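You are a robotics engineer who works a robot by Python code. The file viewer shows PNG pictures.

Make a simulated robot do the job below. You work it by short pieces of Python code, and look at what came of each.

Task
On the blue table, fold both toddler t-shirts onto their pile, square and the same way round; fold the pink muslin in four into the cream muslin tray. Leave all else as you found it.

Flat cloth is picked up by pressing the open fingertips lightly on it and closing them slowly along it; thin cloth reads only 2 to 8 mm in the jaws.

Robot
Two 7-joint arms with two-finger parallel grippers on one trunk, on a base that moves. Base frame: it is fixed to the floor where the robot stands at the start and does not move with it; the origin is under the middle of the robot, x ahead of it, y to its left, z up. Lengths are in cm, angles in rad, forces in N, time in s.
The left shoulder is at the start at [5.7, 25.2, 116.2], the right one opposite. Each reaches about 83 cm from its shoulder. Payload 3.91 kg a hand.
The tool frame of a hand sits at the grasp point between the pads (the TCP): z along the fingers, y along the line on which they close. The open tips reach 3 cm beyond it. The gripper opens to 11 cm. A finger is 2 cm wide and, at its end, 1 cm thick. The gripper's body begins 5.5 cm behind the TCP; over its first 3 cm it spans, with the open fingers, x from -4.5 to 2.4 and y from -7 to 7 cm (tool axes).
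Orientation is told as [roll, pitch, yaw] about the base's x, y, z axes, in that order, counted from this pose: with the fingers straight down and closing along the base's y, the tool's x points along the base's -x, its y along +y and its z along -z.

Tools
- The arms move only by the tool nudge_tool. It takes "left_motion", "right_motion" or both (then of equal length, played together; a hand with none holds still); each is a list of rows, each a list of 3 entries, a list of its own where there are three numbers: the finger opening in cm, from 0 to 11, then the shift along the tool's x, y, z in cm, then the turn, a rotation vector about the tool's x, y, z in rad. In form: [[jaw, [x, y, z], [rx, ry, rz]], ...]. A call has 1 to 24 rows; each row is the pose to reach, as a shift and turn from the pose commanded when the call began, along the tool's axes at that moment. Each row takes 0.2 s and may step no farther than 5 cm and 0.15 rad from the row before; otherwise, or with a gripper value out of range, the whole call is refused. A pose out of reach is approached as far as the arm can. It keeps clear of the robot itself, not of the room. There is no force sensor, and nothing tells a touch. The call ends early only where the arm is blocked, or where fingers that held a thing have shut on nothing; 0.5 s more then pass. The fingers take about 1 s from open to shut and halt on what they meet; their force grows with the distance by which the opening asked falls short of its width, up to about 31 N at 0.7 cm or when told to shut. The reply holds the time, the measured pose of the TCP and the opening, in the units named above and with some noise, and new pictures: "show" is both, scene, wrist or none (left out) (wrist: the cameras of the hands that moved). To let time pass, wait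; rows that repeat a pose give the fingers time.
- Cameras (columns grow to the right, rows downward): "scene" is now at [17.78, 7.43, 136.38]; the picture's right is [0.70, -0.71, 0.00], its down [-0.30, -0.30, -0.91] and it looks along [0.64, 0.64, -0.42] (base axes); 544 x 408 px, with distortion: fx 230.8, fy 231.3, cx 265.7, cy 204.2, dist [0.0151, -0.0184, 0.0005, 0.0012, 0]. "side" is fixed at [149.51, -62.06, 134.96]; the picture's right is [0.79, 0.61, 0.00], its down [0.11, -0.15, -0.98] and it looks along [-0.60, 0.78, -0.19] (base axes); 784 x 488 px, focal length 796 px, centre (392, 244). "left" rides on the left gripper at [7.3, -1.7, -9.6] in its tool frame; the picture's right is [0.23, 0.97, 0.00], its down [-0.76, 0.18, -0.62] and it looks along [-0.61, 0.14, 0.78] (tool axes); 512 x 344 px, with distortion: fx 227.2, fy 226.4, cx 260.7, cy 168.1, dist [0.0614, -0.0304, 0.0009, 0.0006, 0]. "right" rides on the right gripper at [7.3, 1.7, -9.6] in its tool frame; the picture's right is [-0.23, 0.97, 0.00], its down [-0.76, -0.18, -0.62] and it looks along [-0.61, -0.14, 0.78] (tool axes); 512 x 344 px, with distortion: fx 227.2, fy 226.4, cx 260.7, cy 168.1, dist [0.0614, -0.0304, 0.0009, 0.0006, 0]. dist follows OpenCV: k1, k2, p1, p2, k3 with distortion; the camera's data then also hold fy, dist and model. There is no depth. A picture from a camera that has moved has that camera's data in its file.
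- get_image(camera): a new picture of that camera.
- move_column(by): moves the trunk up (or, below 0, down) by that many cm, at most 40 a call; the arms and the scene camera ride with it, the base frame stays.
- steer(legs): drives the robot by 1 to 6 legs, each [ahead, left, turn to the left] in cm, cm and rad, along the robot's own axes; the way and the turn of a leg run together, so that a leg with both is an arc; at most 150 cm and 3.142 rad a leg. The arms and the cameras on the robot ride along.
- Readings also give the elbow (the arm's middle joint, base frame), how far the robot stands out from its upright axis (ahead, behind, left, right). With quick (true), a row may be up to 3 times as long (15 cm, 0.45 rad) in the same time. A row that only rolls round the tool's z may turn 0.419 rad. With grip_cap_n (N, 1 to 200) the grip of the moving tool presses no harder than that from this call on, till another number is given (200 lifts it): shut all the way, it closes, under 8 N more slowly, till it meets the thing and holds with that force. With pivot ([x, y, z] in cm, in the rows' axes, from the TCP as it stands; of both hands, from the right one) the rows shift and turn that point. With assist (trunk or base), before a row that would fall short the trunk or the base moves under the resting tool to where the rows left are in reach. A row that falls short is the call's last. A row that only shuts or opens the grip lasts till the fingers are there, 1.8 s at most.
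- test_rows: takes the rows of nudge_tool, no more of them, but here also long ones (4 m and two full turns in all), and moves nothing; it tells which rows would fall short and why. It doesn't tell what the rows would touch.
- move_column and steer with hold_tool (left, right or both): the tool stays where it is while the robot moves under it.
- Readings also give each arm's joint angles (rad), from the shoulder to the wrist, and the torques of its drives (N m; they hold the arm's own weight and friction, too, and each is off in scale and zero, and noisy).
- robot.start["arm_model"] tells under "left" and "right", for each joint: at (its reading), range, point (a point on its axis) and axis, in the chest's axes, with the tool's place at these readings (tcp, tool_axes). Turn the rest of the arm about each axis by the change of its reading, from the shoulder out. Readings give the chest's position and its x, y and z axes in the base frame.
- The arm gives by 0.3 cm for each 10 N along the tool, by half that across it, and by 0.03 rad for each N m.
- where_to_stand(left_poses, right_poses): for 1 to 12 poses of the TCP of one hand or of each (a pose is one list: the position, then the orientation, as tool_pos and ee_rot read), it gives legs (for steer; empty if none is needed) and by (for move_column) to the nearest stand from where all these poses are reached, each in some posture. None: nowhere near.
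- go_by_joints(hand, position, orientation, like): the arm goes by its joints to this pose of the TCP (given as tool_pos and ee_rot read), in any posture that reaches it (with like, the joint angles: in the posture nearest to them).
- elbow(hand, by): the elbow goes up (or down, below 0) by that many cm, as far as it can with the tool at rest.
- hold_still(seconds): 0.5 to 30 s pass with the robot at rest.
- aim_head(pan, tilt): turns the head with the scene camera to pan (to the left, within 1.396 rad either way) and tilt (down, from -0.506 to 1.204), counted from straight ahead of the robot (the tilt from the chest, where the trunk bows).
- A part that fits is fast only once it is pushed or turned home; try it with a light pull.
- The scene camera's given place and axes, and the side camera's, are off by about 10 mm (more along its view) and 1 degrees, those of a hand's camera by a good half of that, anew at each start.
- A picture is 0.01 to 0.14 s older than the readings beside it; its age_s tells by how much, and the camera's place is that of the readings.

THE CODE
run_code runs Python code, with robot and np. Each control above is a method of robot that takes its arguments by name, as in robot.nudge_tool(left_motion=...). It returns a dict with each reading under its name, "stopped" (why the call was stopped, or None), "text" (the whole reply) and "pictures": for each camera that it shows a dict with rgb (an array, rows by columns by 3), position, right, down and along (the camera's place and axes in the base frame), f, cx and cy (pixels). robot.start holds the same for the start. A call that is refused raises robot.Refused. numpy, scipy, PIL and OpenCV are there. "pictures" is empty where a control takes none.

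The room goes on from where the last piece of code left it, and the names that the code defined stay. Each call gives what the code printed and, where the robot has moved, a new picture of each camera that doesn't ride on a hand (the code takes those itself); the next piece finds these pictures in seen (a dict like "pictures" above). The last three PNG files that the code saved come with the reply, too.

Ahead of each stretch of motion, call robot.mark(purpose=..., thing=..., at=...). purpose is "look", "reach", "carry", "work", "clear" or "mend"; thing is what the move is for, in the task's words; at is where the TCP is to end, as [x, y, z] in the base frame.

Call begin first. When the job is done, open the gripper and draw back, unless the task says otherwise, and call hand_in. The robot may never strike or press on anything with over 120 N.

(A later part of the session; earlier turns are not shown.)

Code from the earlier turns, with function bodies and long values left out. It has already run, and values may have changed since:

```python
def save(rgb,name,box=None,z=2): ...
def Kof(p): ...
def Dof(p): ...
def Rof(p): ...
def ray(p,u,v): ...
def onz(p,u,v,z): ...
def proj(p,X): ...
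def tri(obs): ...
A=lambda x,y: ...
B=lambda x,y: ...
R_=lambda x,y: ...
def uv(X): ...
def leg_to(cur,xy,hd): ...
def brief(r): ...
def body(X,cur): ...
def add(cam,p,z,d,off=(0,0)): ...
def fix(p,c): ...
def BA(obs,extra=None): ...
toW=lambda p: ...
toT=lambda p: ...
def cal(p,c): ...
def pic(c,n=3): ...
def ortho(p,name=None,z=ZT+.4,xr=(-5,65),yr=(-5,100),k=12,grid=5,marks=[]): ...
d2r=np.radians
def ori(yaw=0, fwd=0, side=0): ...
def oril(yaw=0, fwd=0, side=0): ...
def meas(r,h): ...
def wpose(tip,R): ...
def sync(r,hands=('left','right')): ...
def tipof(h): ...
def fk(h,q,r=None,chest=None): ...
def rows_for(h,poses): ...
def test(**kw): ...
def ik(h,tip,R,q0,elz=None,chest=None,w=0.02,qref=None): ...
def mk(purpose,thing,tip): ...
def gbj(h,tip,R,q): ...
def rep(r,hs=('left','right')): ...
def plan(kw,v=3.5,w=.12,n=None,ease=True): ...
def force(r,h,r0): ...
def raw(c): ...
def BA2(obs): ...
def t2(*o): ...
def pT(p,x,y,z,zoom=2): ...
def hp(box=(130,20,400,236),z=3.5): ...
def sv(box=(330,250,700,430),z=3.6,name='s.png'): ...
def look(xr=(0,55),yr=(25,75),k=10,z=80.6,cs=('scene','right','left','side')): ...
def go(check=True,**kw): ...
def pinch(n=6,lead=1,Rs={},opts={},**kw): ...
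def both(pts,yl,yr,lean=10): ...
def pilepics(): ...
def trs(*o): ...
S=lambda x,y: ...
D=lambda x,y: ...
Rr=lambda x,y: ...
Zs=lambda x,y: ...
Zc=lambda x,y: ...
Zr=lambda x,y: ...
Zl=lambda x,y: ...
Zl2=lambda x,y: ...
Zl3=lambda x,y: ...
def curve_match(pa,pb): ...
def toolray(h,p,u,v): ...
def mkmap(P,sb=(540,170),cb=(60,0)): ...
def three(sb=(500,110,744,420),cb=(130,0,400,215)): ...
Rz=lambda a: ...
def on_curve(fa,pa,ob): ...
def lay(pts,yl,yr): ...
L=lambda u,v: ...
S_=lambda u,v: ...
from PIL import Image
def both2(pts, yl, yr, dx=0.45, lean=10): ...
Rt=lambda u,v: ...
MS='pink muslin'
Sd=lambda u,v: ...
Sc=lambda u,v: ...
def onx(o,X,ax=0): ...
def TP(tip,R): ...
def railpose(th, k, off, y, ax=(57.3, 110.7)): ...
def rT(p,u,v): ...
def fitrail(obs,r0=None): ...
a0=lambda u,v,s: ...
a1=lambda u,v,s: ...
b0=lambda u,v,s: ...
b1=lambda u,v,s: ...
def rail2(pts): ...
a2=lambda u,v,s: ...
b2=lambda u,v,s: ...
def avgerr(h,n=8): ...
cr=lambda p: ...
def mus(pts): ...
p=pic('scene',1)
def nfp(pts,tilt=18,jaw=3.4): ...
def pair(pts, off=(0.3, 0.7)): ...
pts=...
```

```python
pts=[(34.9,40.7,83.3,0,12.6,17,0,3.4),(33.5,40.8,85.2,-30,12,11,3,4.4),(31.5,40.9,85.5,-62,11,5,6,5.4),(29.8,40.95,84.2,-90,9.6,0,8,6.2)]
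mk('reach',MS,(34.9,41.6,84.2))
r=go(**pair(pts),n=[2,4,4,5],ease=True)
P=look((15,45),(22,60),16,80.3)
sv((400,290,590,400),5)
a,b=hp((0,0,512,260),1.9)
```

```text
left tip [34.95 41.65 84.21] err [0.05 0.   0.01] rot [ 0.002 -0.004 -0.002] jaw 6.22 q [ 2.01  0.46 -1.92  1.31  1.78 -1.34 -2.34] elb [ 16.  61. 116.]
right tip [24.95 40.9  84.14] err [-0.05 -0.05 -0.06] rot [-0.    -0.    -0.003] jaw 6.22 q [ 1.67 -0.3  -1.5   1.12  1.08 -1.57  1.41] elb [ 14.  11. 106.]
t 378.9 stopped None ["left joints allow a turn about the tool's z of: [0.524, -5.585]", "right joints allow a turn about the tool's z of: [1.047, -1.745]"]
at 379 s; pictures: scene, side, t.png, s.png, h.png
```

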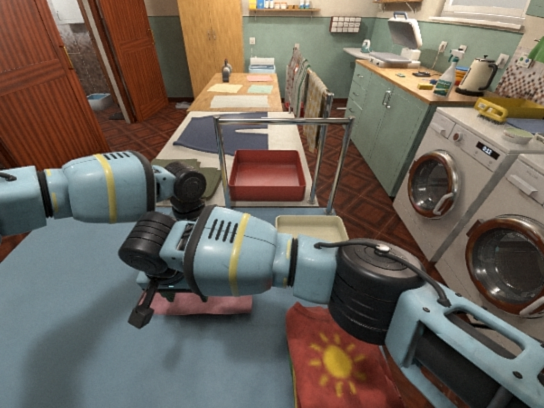

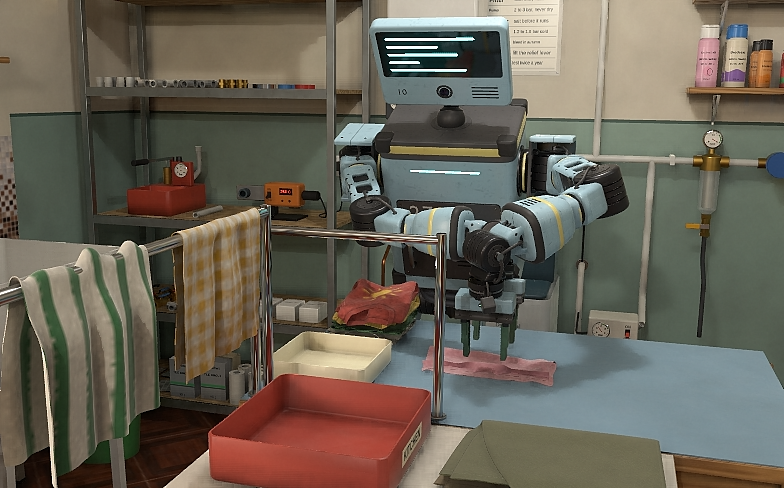

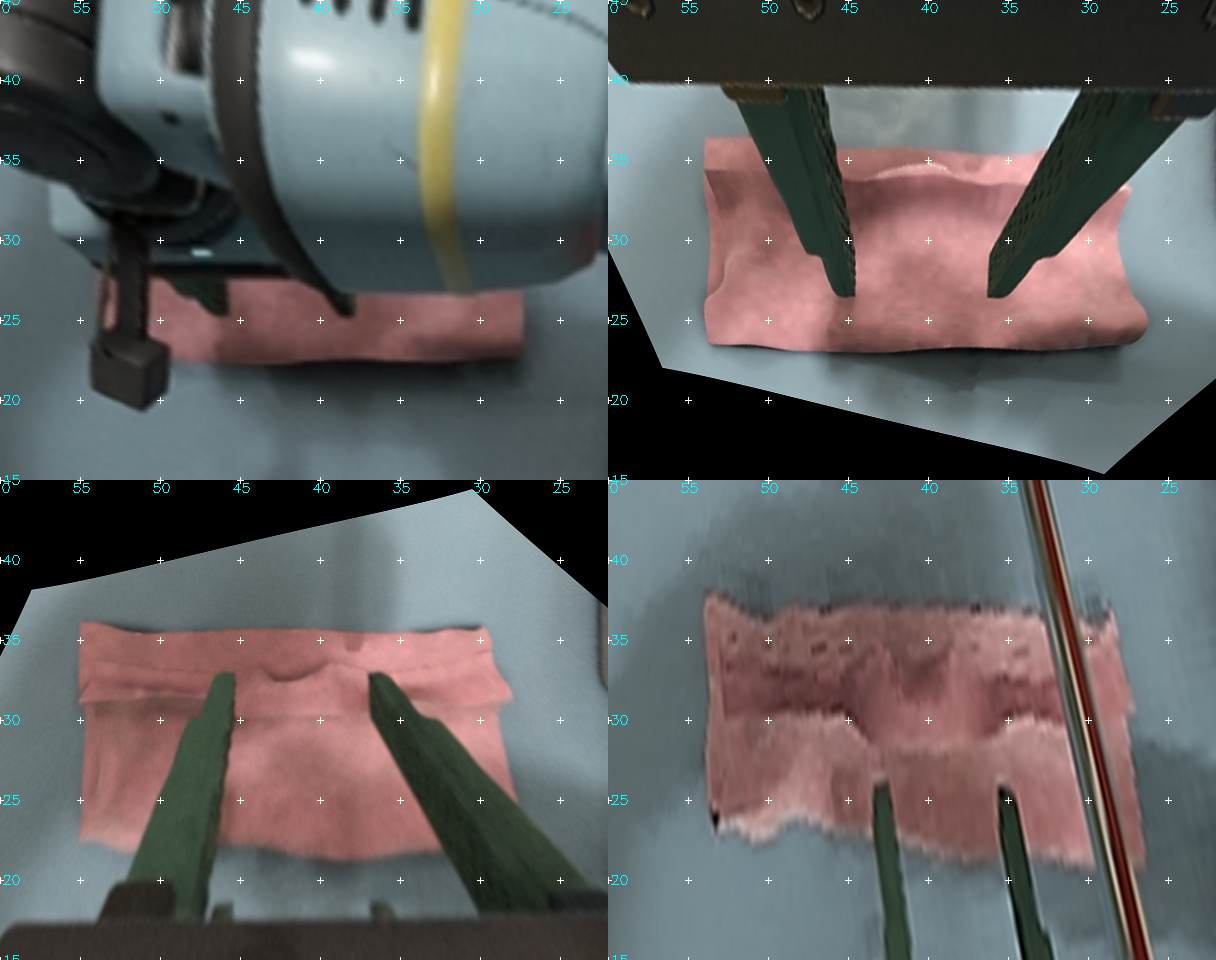

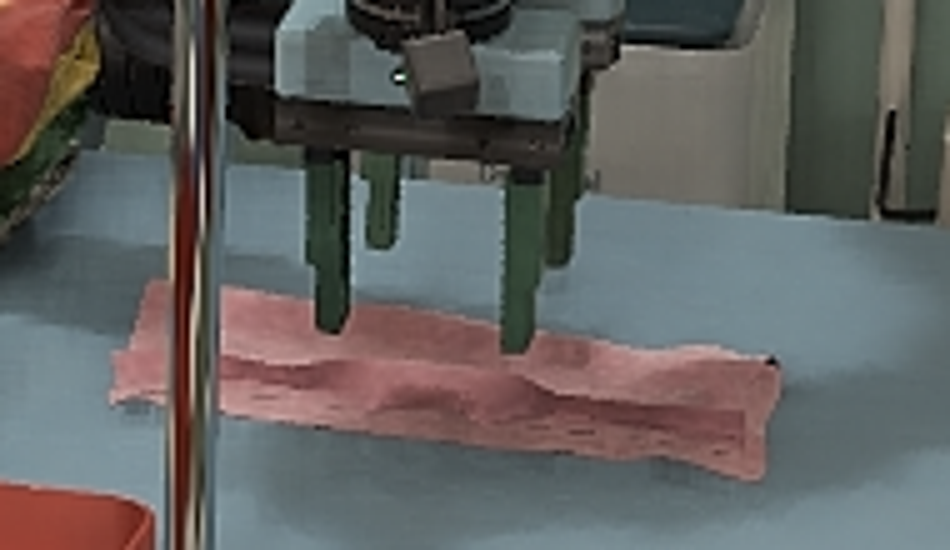

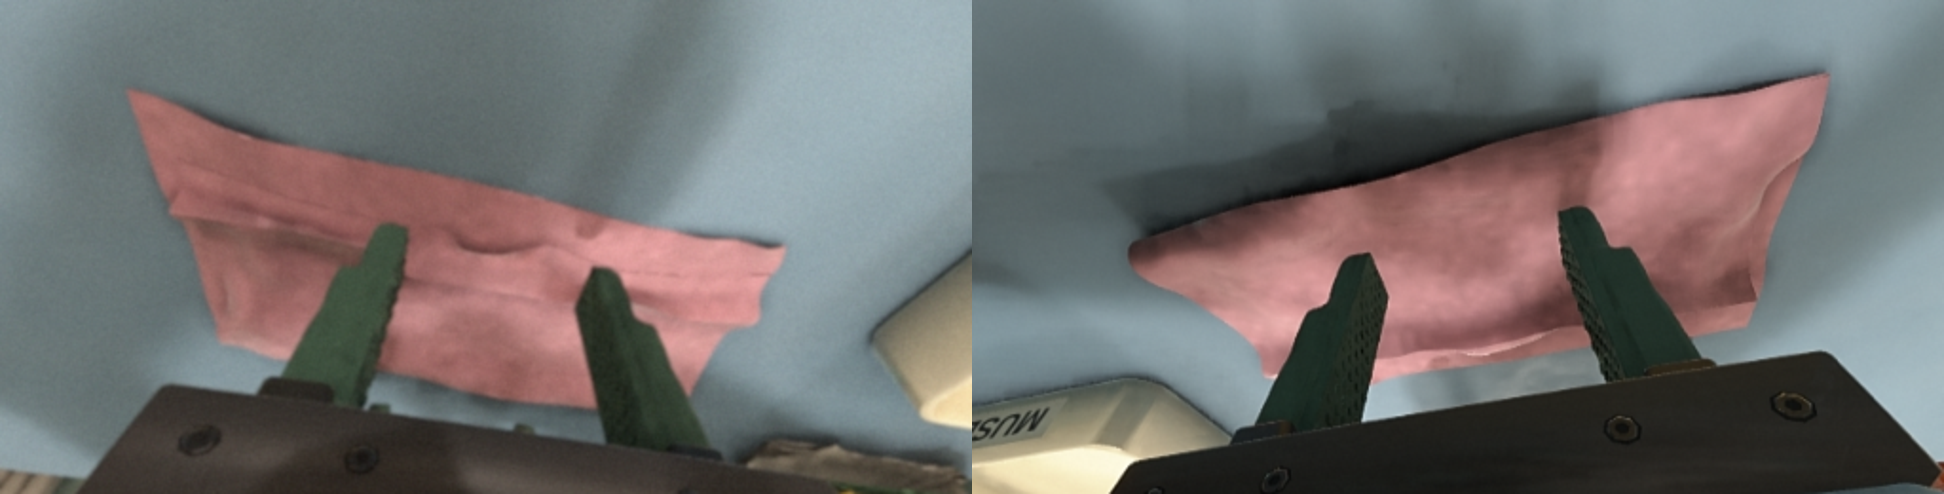

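```python
a=pic('left',8);b=pic('right',8)
def enh(im):
    g=im.astype(float);m=(g[...,0]>g[...,2]+15);v=g[...,0];lo,hi=np.percentile(v[m],[1,99.5]);return np.clip((g-lo*0.75)/(hi-lo*0.75)*255,0,255).astype(np.uint8)
ortho(a,'t.png',z=80.2,xr=(20,39),yr=(26,57),k=45,grid=2)
Image.fromarray(enh(np.asarray(Image.open('t.png')))).save('t.png')
ortho(b,'u.png',z=80.2,xr=(20,39),yr=(25,56),k=45,grid=2)
print(toT(a['position']).round(1),toT(b['position']).round(1))
```

```text
[44.3 43.4 95.7] [16.  42.4 95.9]
at 379 s; pictures: t.png, u.png
```

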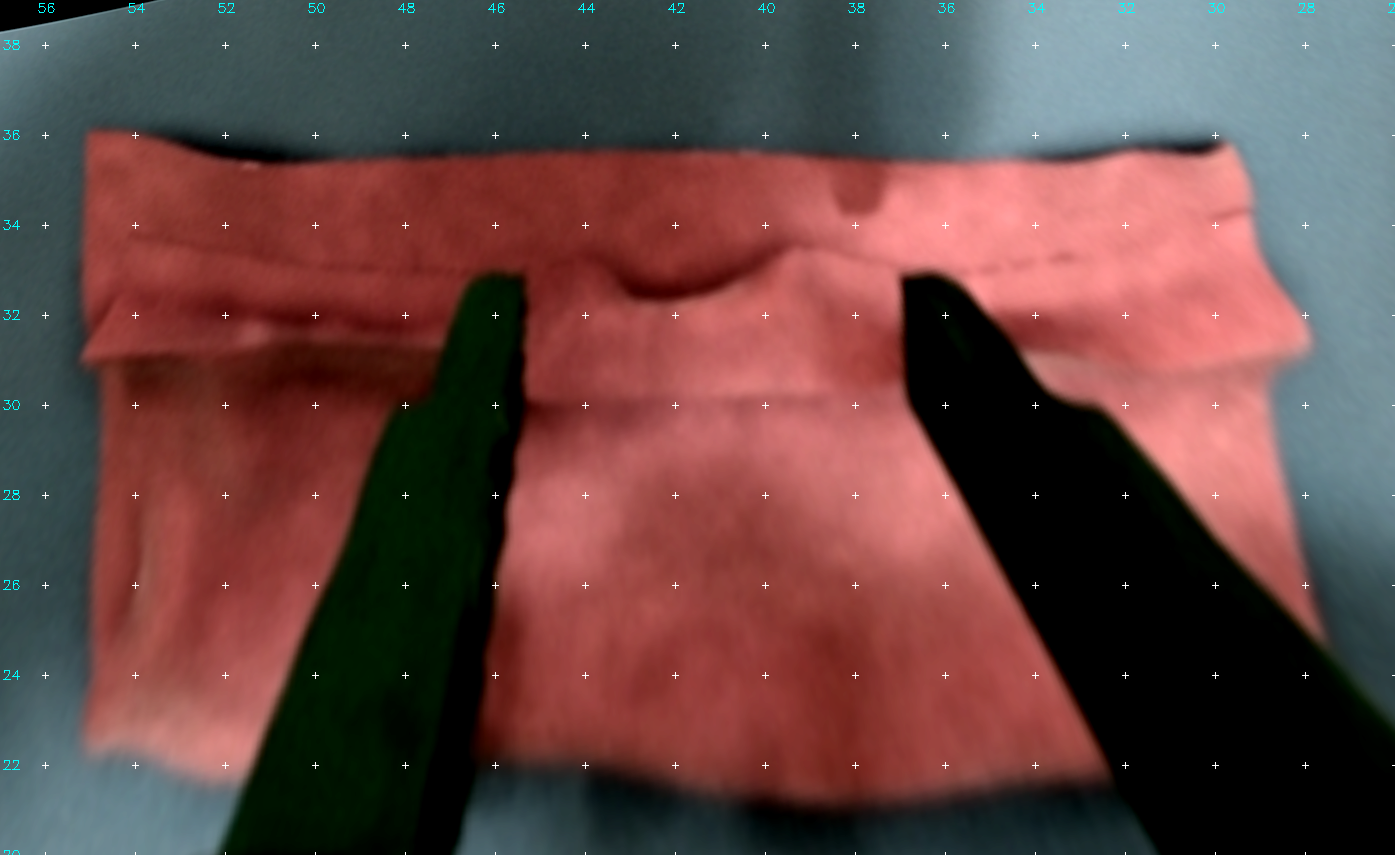

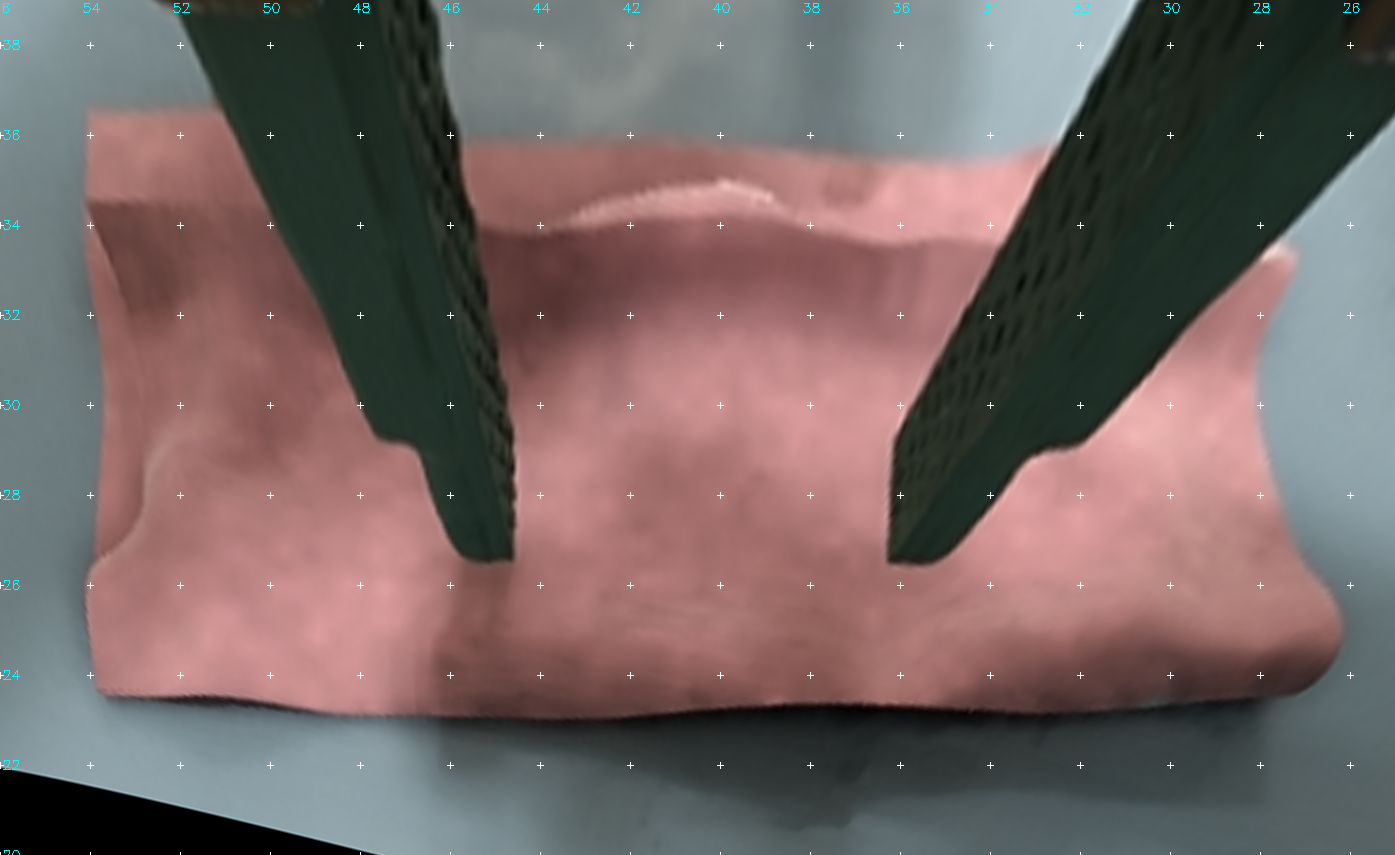

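```python
RL=oril(-180,9,0);RR=oril(0,9,0)
mk('reach',MS,(33.6,41.95,80.1))
r=go(left=[((33.7,41.95,81.6),RL,6.2),((33.6,41.95,80.08),RL,6.2)],right=[((24.8,40.95,81.7),RR,6.2),((24.8,40.95,80.18),RR,6.2)],n=[3,4],ease=False)
a,b=hp((100,30,440,260),2.8)
```

```text
left tip [33.69 41.9  80.39] err [ 0.09 -0.05  0.31] rot [ 0.005 -0.005 -0.001] jaw 6.22 q [ 1.95  0.46 -1.95  1.31  1.76 -1.28 -2.34] elb [ 16.  61. 114.]
right tip [24.73 40.97 80.29] err [-0.07  0.02  0.11] rot [ 0.002  0.002 -0.002] jaw 6.22 q [ 1.6  -0.31 -1.54  1.09  1.02 -1.5   1.4 ] elb [ 13.  11. 104.]
t 380.6 stopped None ["left joints allow a turn about the tool's z of: [0.524, -5.411]", "right joints allow a turn about the tool's z of: [0.873, -0.873]"]
at 381 s; pictures: scene, side, h.png
```

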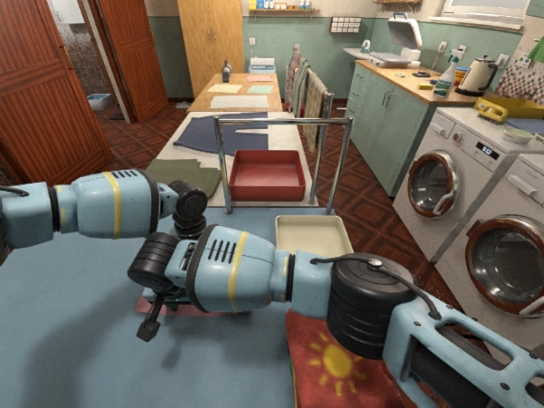

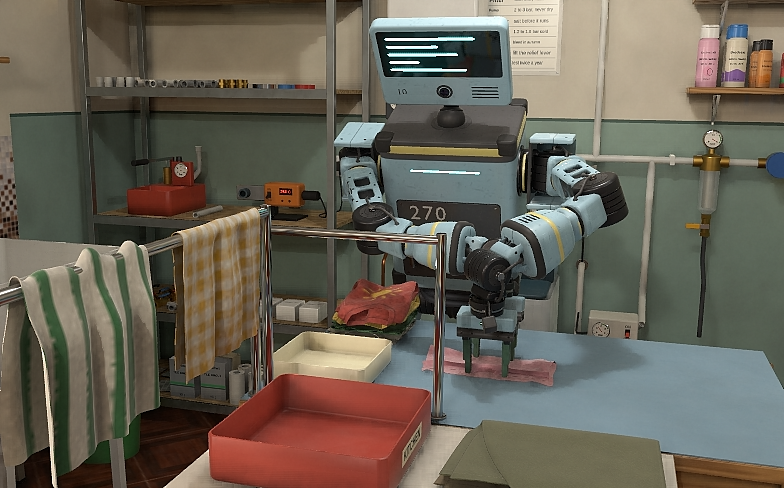

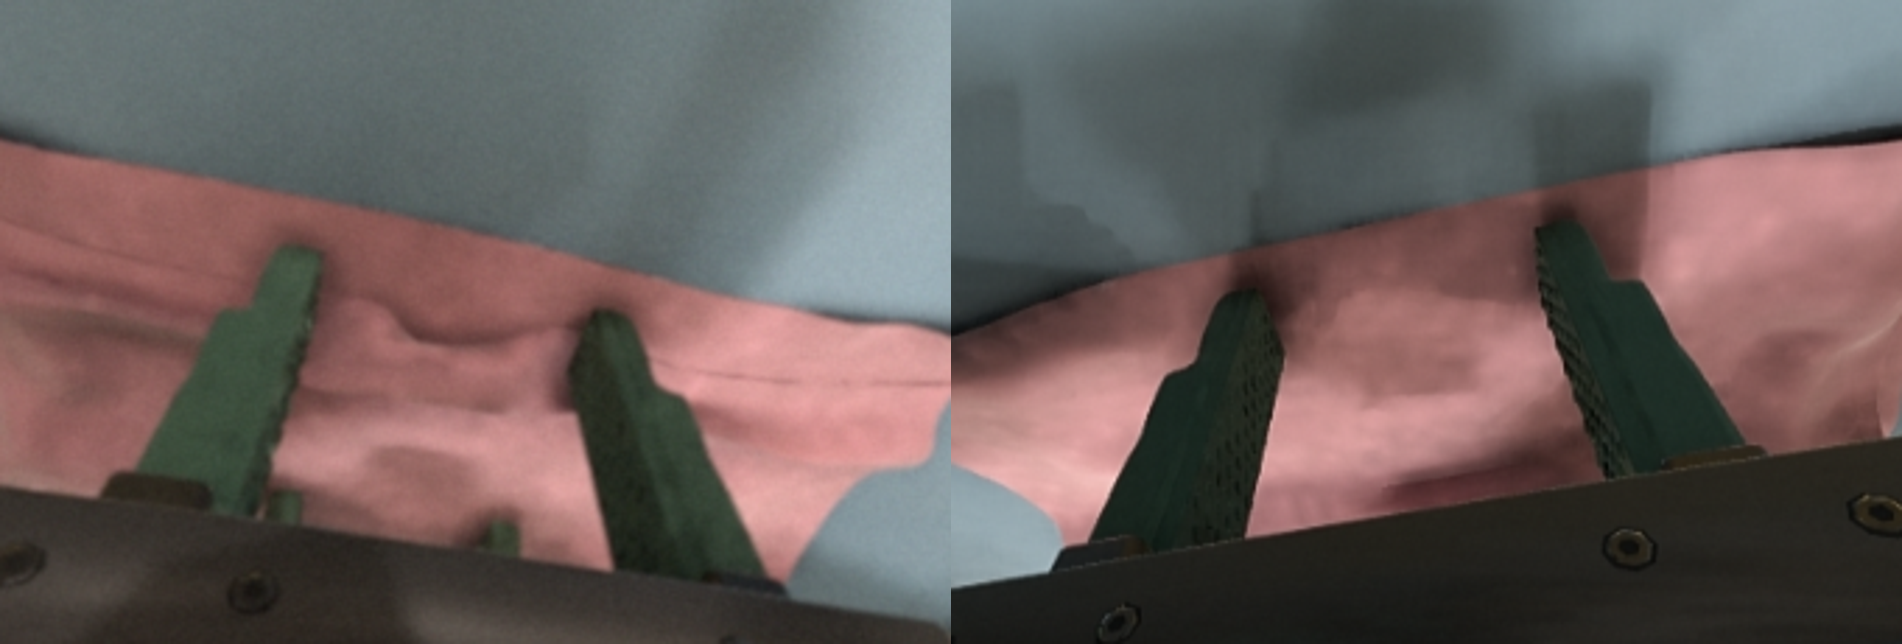

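```python
r=go(left=[((33.6,41.95,80.06),RL,6.2),((33.65,41.95,80.04),RL,3.2)],right=[((24.8,40.95,79.98),RR,6.2),((24.75,40.95,79.96),RR,3.2)],n=[1,5],ease=False)
a,b=hp((100,30,440,260),2.8)
sv((400,290,590,400),5)
```

```text
left tip [33.71 41.92 80.4 ] err [ 0.06 -0.03  0.36] rot [ 0.002 -0.     0.004] jaw 3.11 q [ 1.95  0.46 -1.95  1.3   1.76 -1.29 -2.34] elb [ 16.  61. 114.]
right tip [24.66 41.03 80.29] err [-0.09  0.08  0.33] rot [ 0.    -0.005  0.002] jaw 3.0 q [ 1.6  -0.31 -1.55  1.09  1.01 -1.5   1.41] elb [ 13.  11. 105.]
t 382.9 stopped None ["left joints allow a turn about the tool's z of: [0.524, -5.411]", "right joints allow a turn about the tool's z of: [0.873, -0.873]"]
at 383 s; pictures: scene, side, h.png, s.png
```

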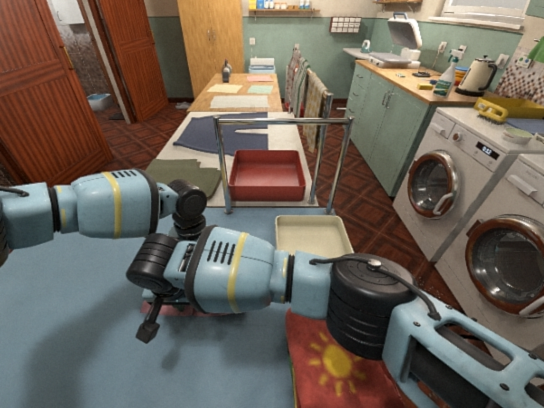

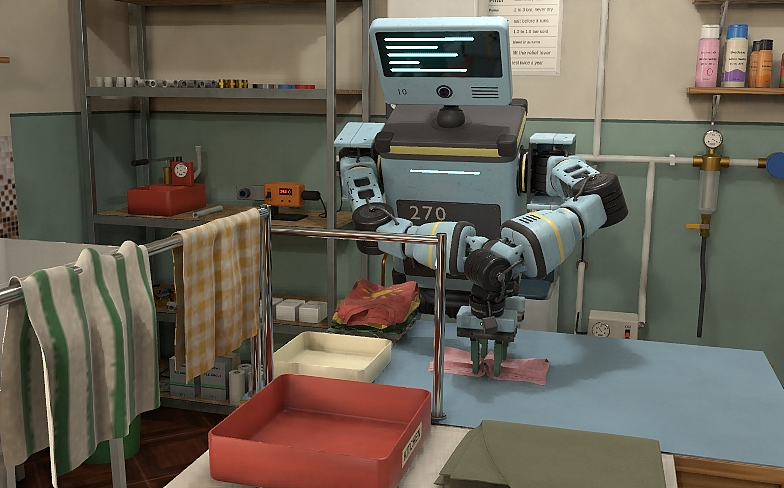

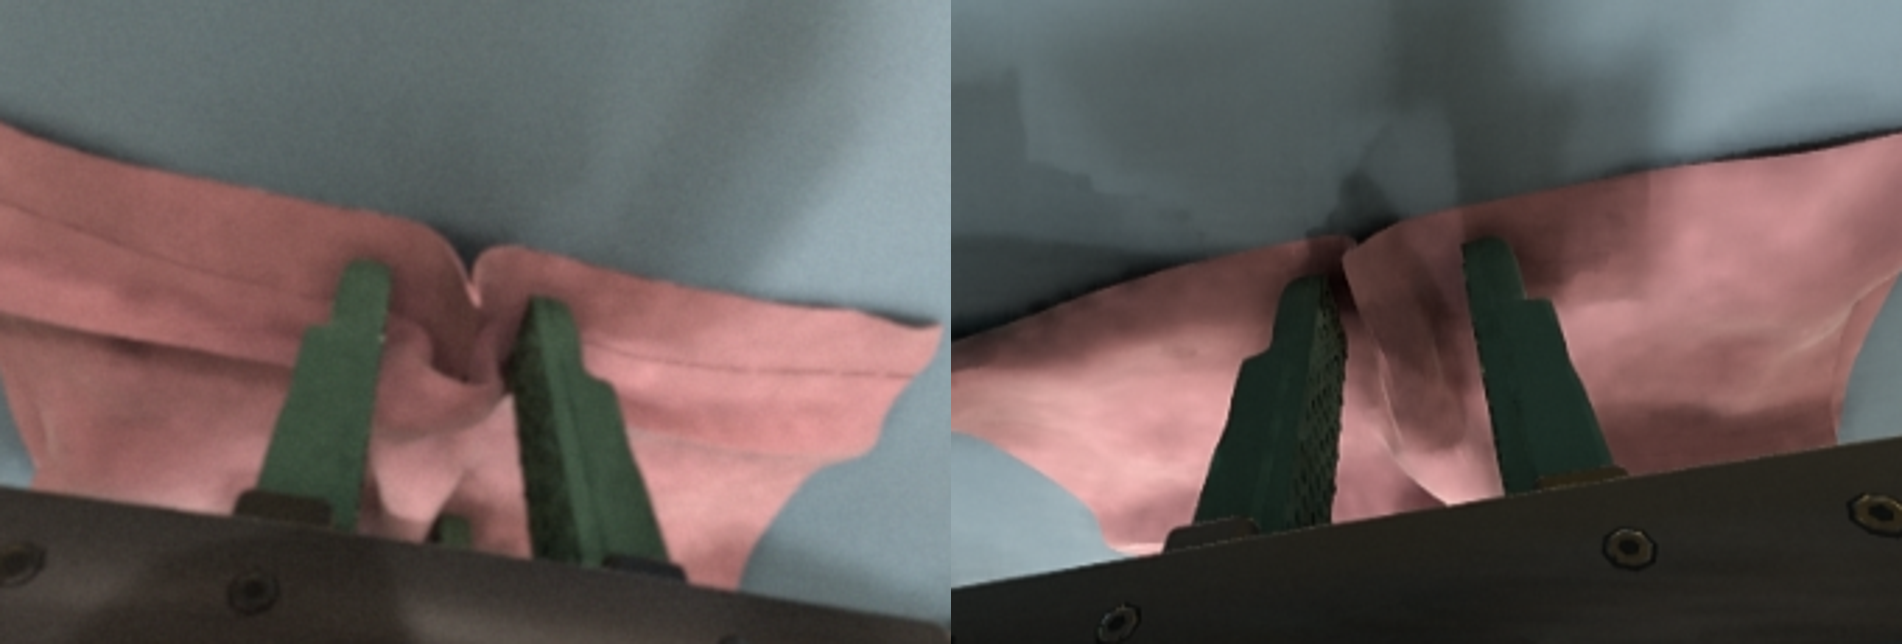

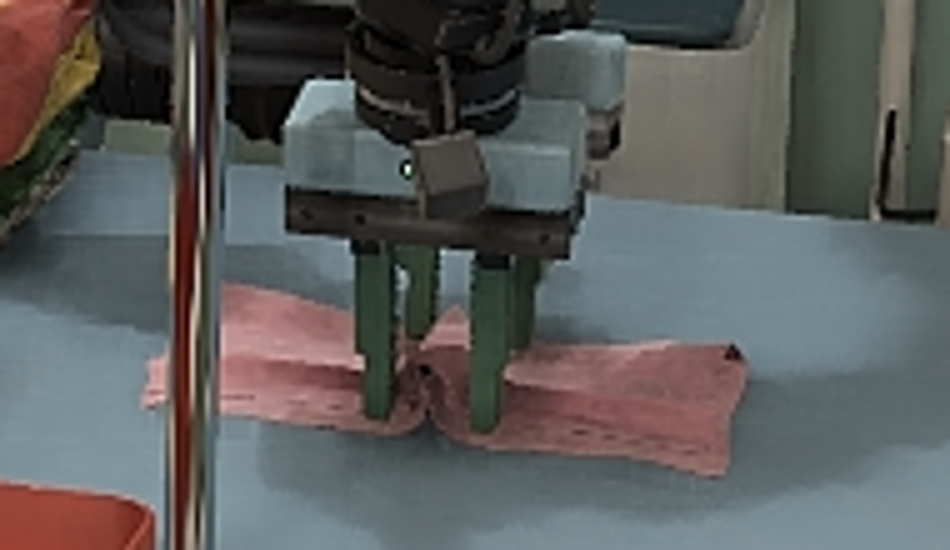

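```python
r=pinch(n=4,lead=0,left=(33.6,41.95,80.1),right=(24.8,40.95,80.02))
a,b=hp((100,30,440,260),2.8)
sv((400,290,590,400),5)
P=look((15,45),(22,60),16,80.3)
```

```text
left tip [33.69 41.86 80.39] err [ 0.09 -0.09  0.29] rot [ 0.003 -0.005 -0.003] jaw 0.25 q [ 1.95  0.46 -1.95  1.31  1.75 -1.28 -2.34] elb [ 16.  61. 114.]
right tip [24.77 40.92 80.29] err [-0.03 -0.03  0.27] rot [ 0.002 -0.002  0.004] jaw 0.59 q [ 1.6  -0.3  -1.54  1.09  1.01 -1.5   1.4 ] elb [ 13.  11. 104.]
t 389.3 stopped None ["left joints allow a turn about the tool's z of: [0.524, -5.411]", "right joints allow a turn about the tool's z of: [0.698, -0.873]"]
at 389 s; pictures: scene, side, h.png, s.png, t.png
```

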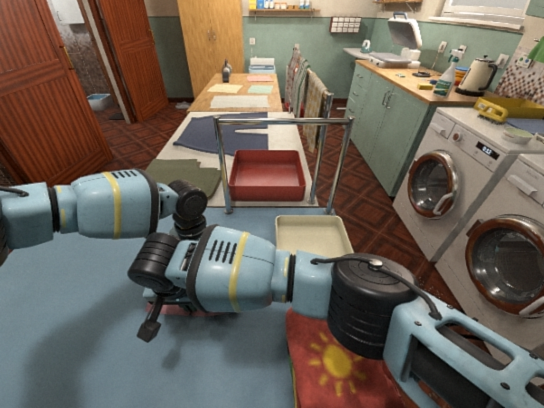

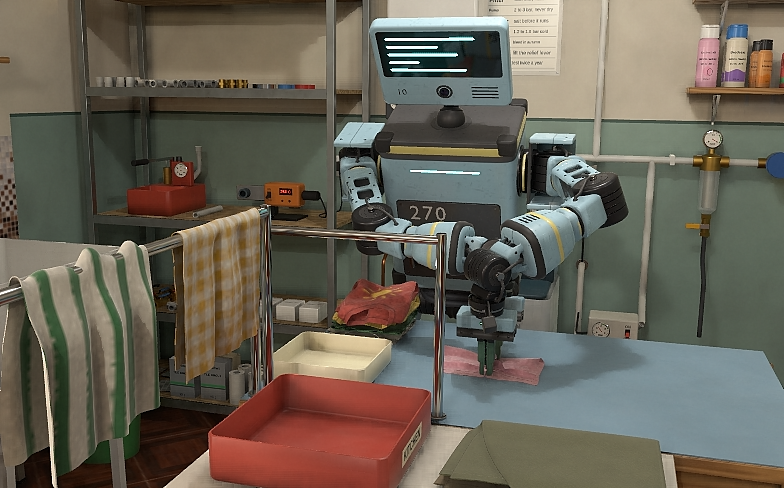

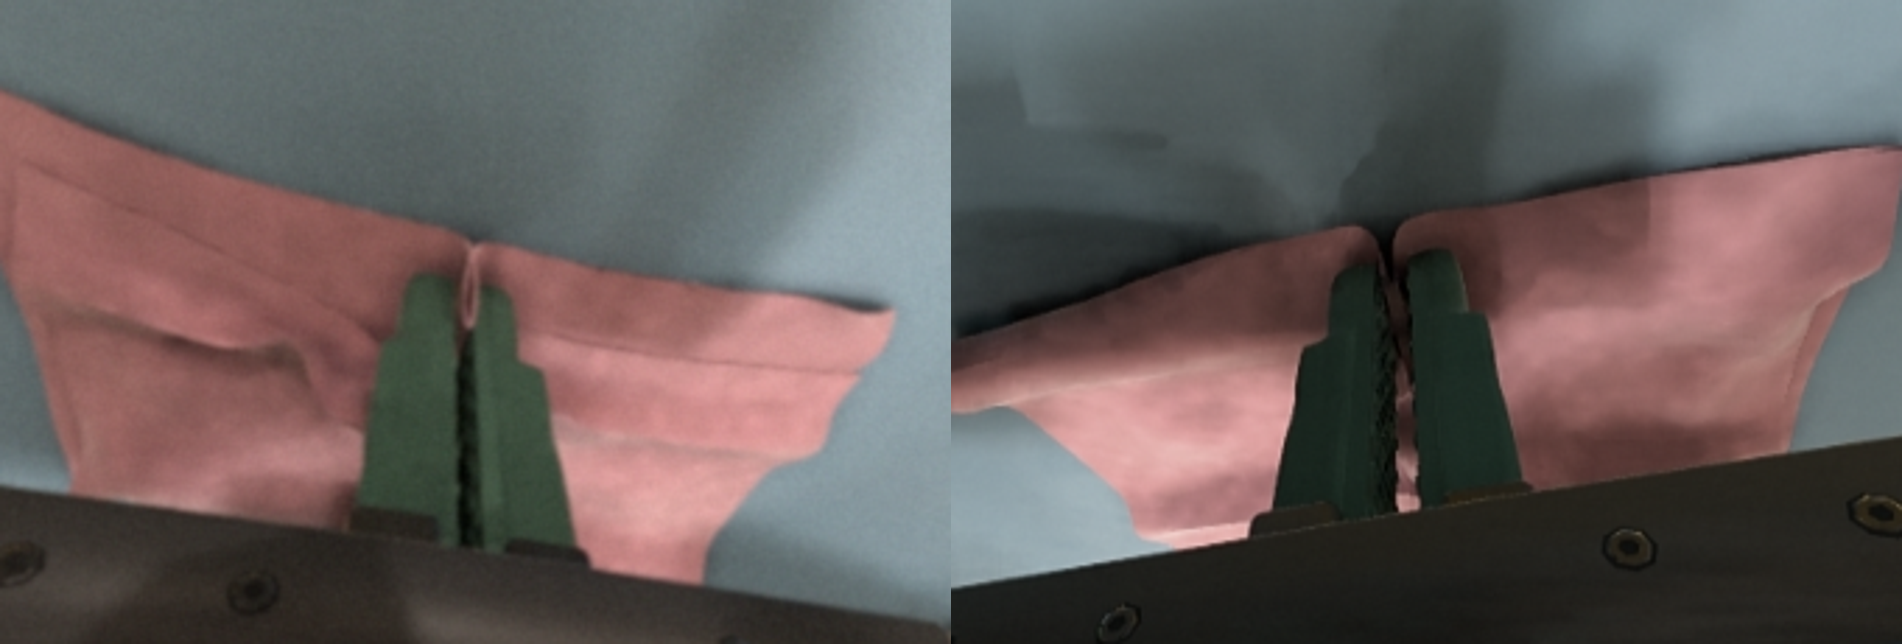

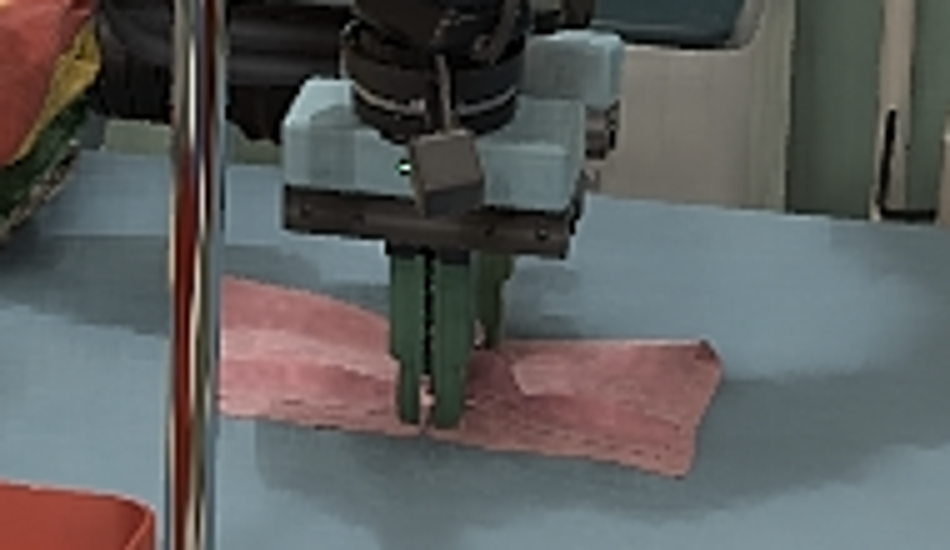

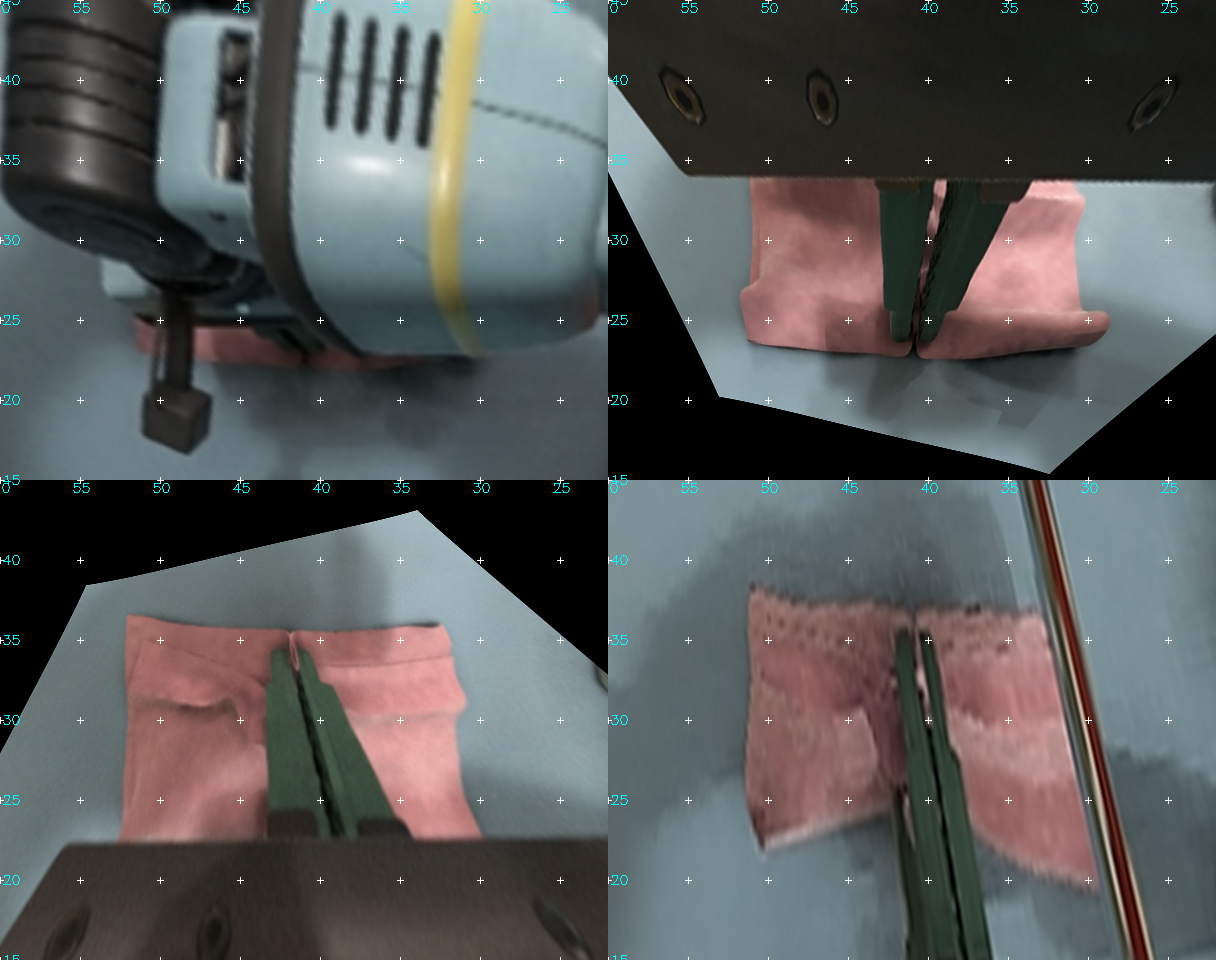

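```python
ims=[]
for z in (84.7,80.4):
    ortho(p,'t.png',z=z,xr=(20,58),yr=(-4,30),k=20,grid=2);ims.append(np.asarray(Image.open('t.png')))
Image.fromarray(np.concatenate(ims,1)).save('t.png')
print(toT(p['position']))
pts=[(29.05,41.1,85,-88,8.5,0,9,0),(29.05,41.1,91.5,-88,8.4,0,9,0),(31.5,37.5,95,-68,8.3,3,9,0),(37,27,97,-35,8.3,12,9,0),(43,16,97,-8,8.3,22,9,0),(45.5,11.8,96.5,0,8.3,26,9,0)]
go(**pair(pts),n=[3,3,3,5,5,3],dry=True)
for ti in (20,26,32):
  for x in (45,47):
    print(ti,x,end=' ');go(**pair(pts[:-1]+[(x,11.8,96.5,0,8.3,ti,9,0),(x,11.8,90,0,8.3,ti,9,0)]),n=[3,3,3,5,5,3,2],dry=True)
```

```text
[ -1.575  24.202 132.376]
22 rows: every row is in reach
20 45 24 rows: every row is in reach
20 47 24 rows: every row is in reach
26 45 24 rows: every row is in reach
26 47 24 rows: every row is in reach
32 45 24 rows: every row is in reach
32 47 24 rows: every row is in reach
at 389 s; pictures: scene, side, t.png
```

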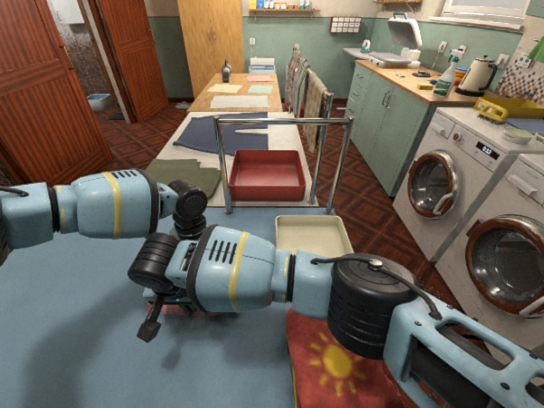

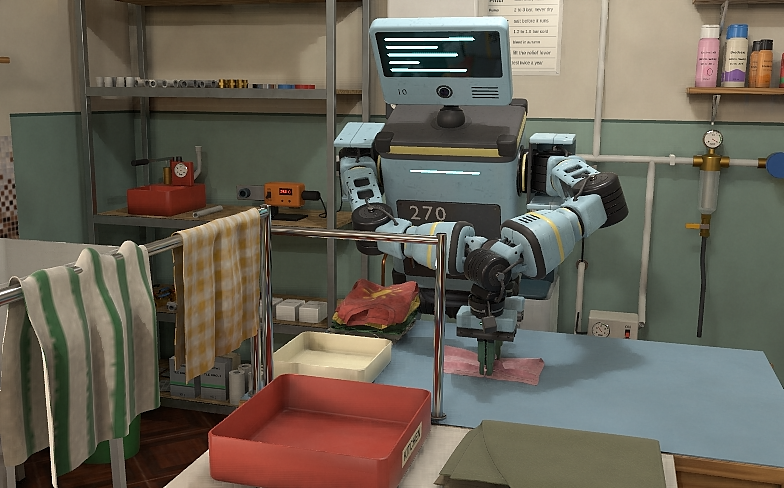

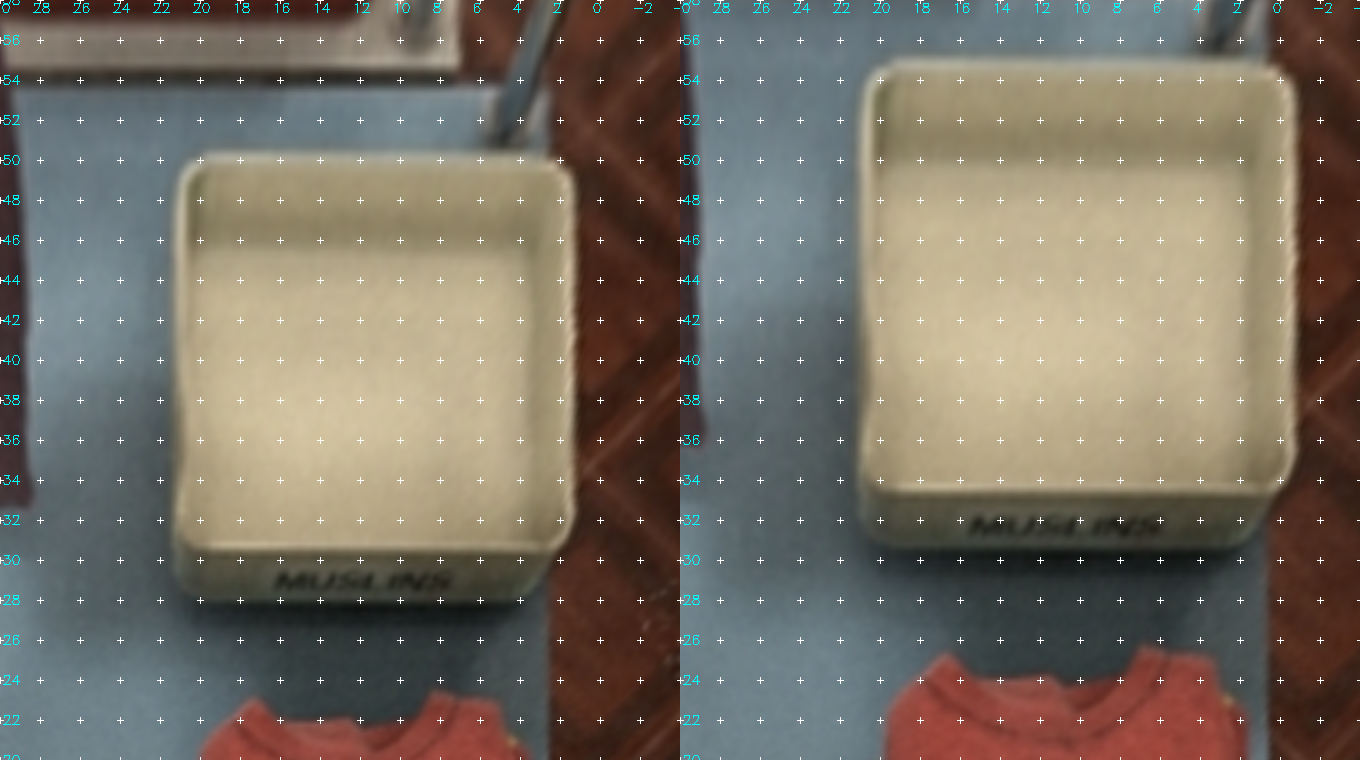

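```python
mk('carry',MS,(46.5,16.4,96.5))
pts=[(29.05,41.1,85,-88,8.5,0,9,0),(29.05,41.1,91.3,-88,8.4,0,9,0),(30.5,39,94.5,-75,8.3,2,9,0)]
r=go(**pair(pts),n=[4,4,3],ease=True)
sv((380,250,590,400),5)
a,b=hp((100,0,440,260),2.8)
```

```text
left tip [34.81 40.83 94.52] err [0.01 0.05 0.02] rot [-0.003  0.001 -0.001] jaw 0.25 q [ 2.17  0.52 -1.86  1.37  1.92 -1.45 -2.09] elb [ 15.  63. 121.]
right tip [26.48 37.96 94.49] err [-0.02  0.03 -0.01] rot [-0.003 -0.001 -0.001] jaw 0.28 q [ 1.83 -0.21 -1.38  1.28  1.19 -1.72  1.16] elb [ 16.   8. 112.]
t 392.0 stopped None ["left joints allow a turn about the tool's z of: [0.873, -5.236]", "right joints allow a turn about the tool's z of: [1.92, -4.189]"]
at 392 s; pictures: scene, side, s.png, h.png
```

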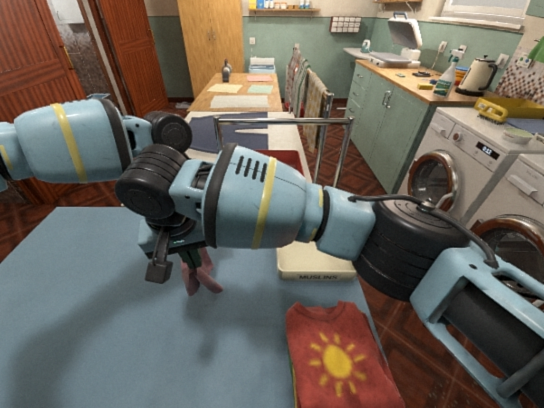

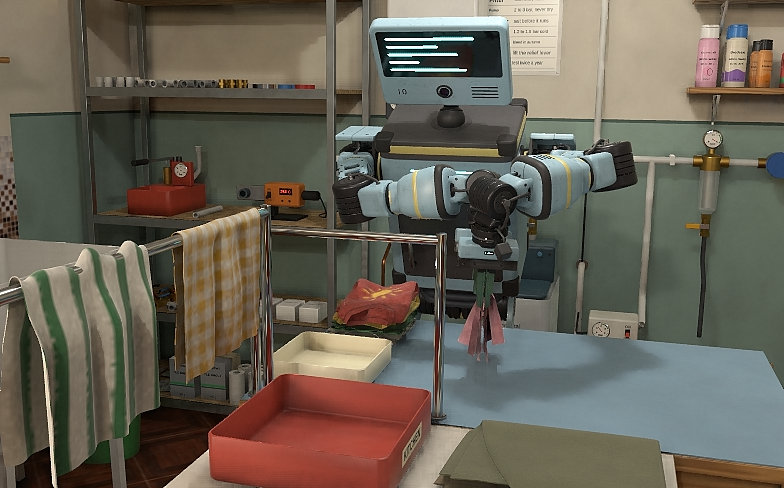

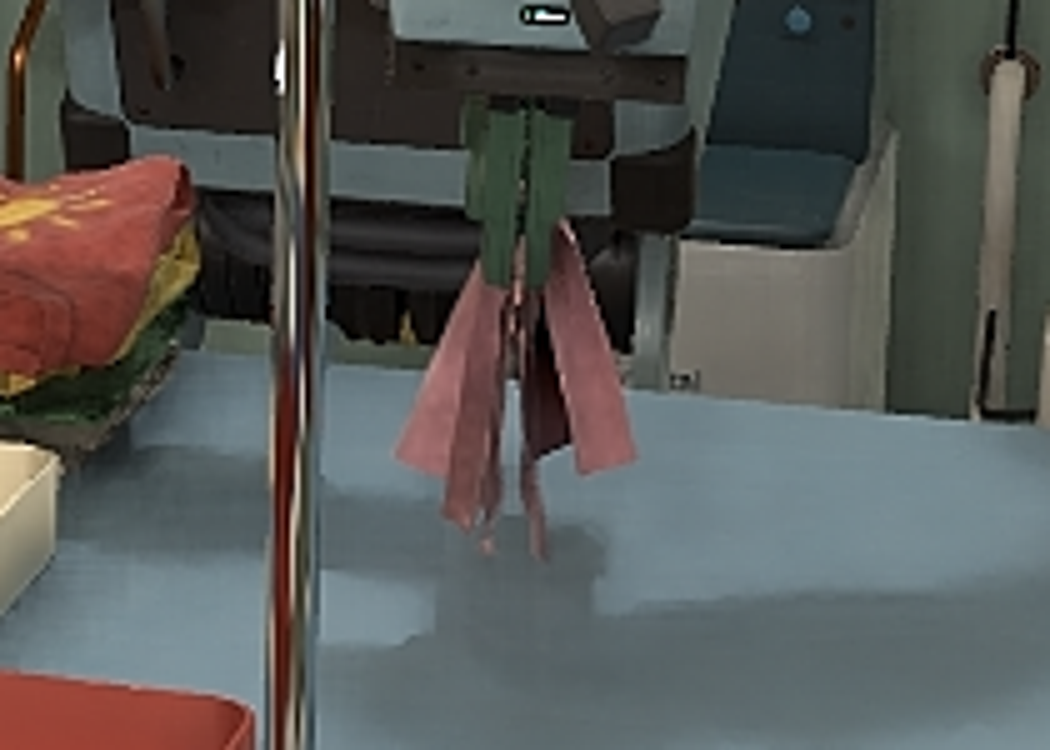

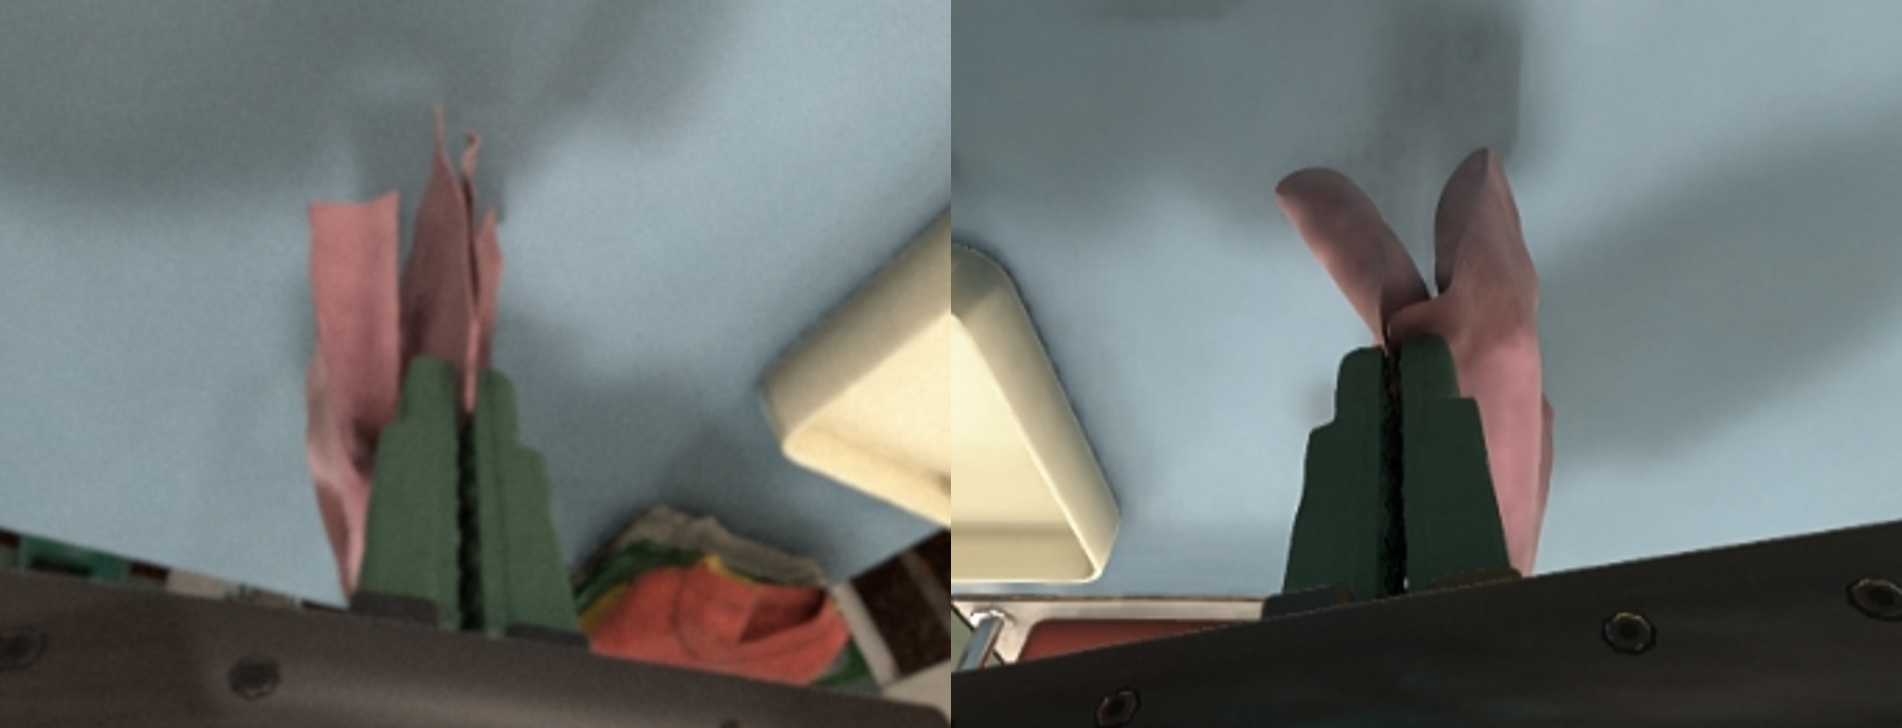

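```python
mk('carry',MS,(45.3,16.5,96.0))
pts=[(33,34,96.8,-55,8.3,8,9,0),(38,24.5,97.3,-28,8.3,19,9,0),(43,15,97,-6,8.3,30,9,0),(45,11.7,96.0,0,8.3,35,9,0)]
r=go(**pair(pts),n=[4,5,5,3],ease=True)
sv((260,230,450,400),5)
a,b=hp((60,0,460,300),2.3)
q=pic('scene');save(q['rgb'],'a.png',(240,150,420,330),5)
```

```text
left tip [45.34 16.53 95.98] err [ 0.04 -0.02 -0.02] rot [-0.005 -0.004 -0.001] jaw 0.25 q [ 2.23 -0.02 -2.04  1.22  1.36 -0.88 -0.19] elb [ 17.  45. 123.]
right tip [44.99  7.55 95.95] err [-0.01 -0.   -0.05] rot [-0.002  0.003  0.001] jaw 0.25 q [ 1.88  0.65 -1.5   1.63  1.05 -1.12 -0.55] elb [ 13. -20. 114.]
t 396.1 stopped None ["left joints allow a turn about the tool's z of: [2.793, -3.316]", "right joints allow a turn about the tool's z of: [4.712, -2.618]"]
at 397 s; pictures: scene, side, s.png, h.png, a.png
```

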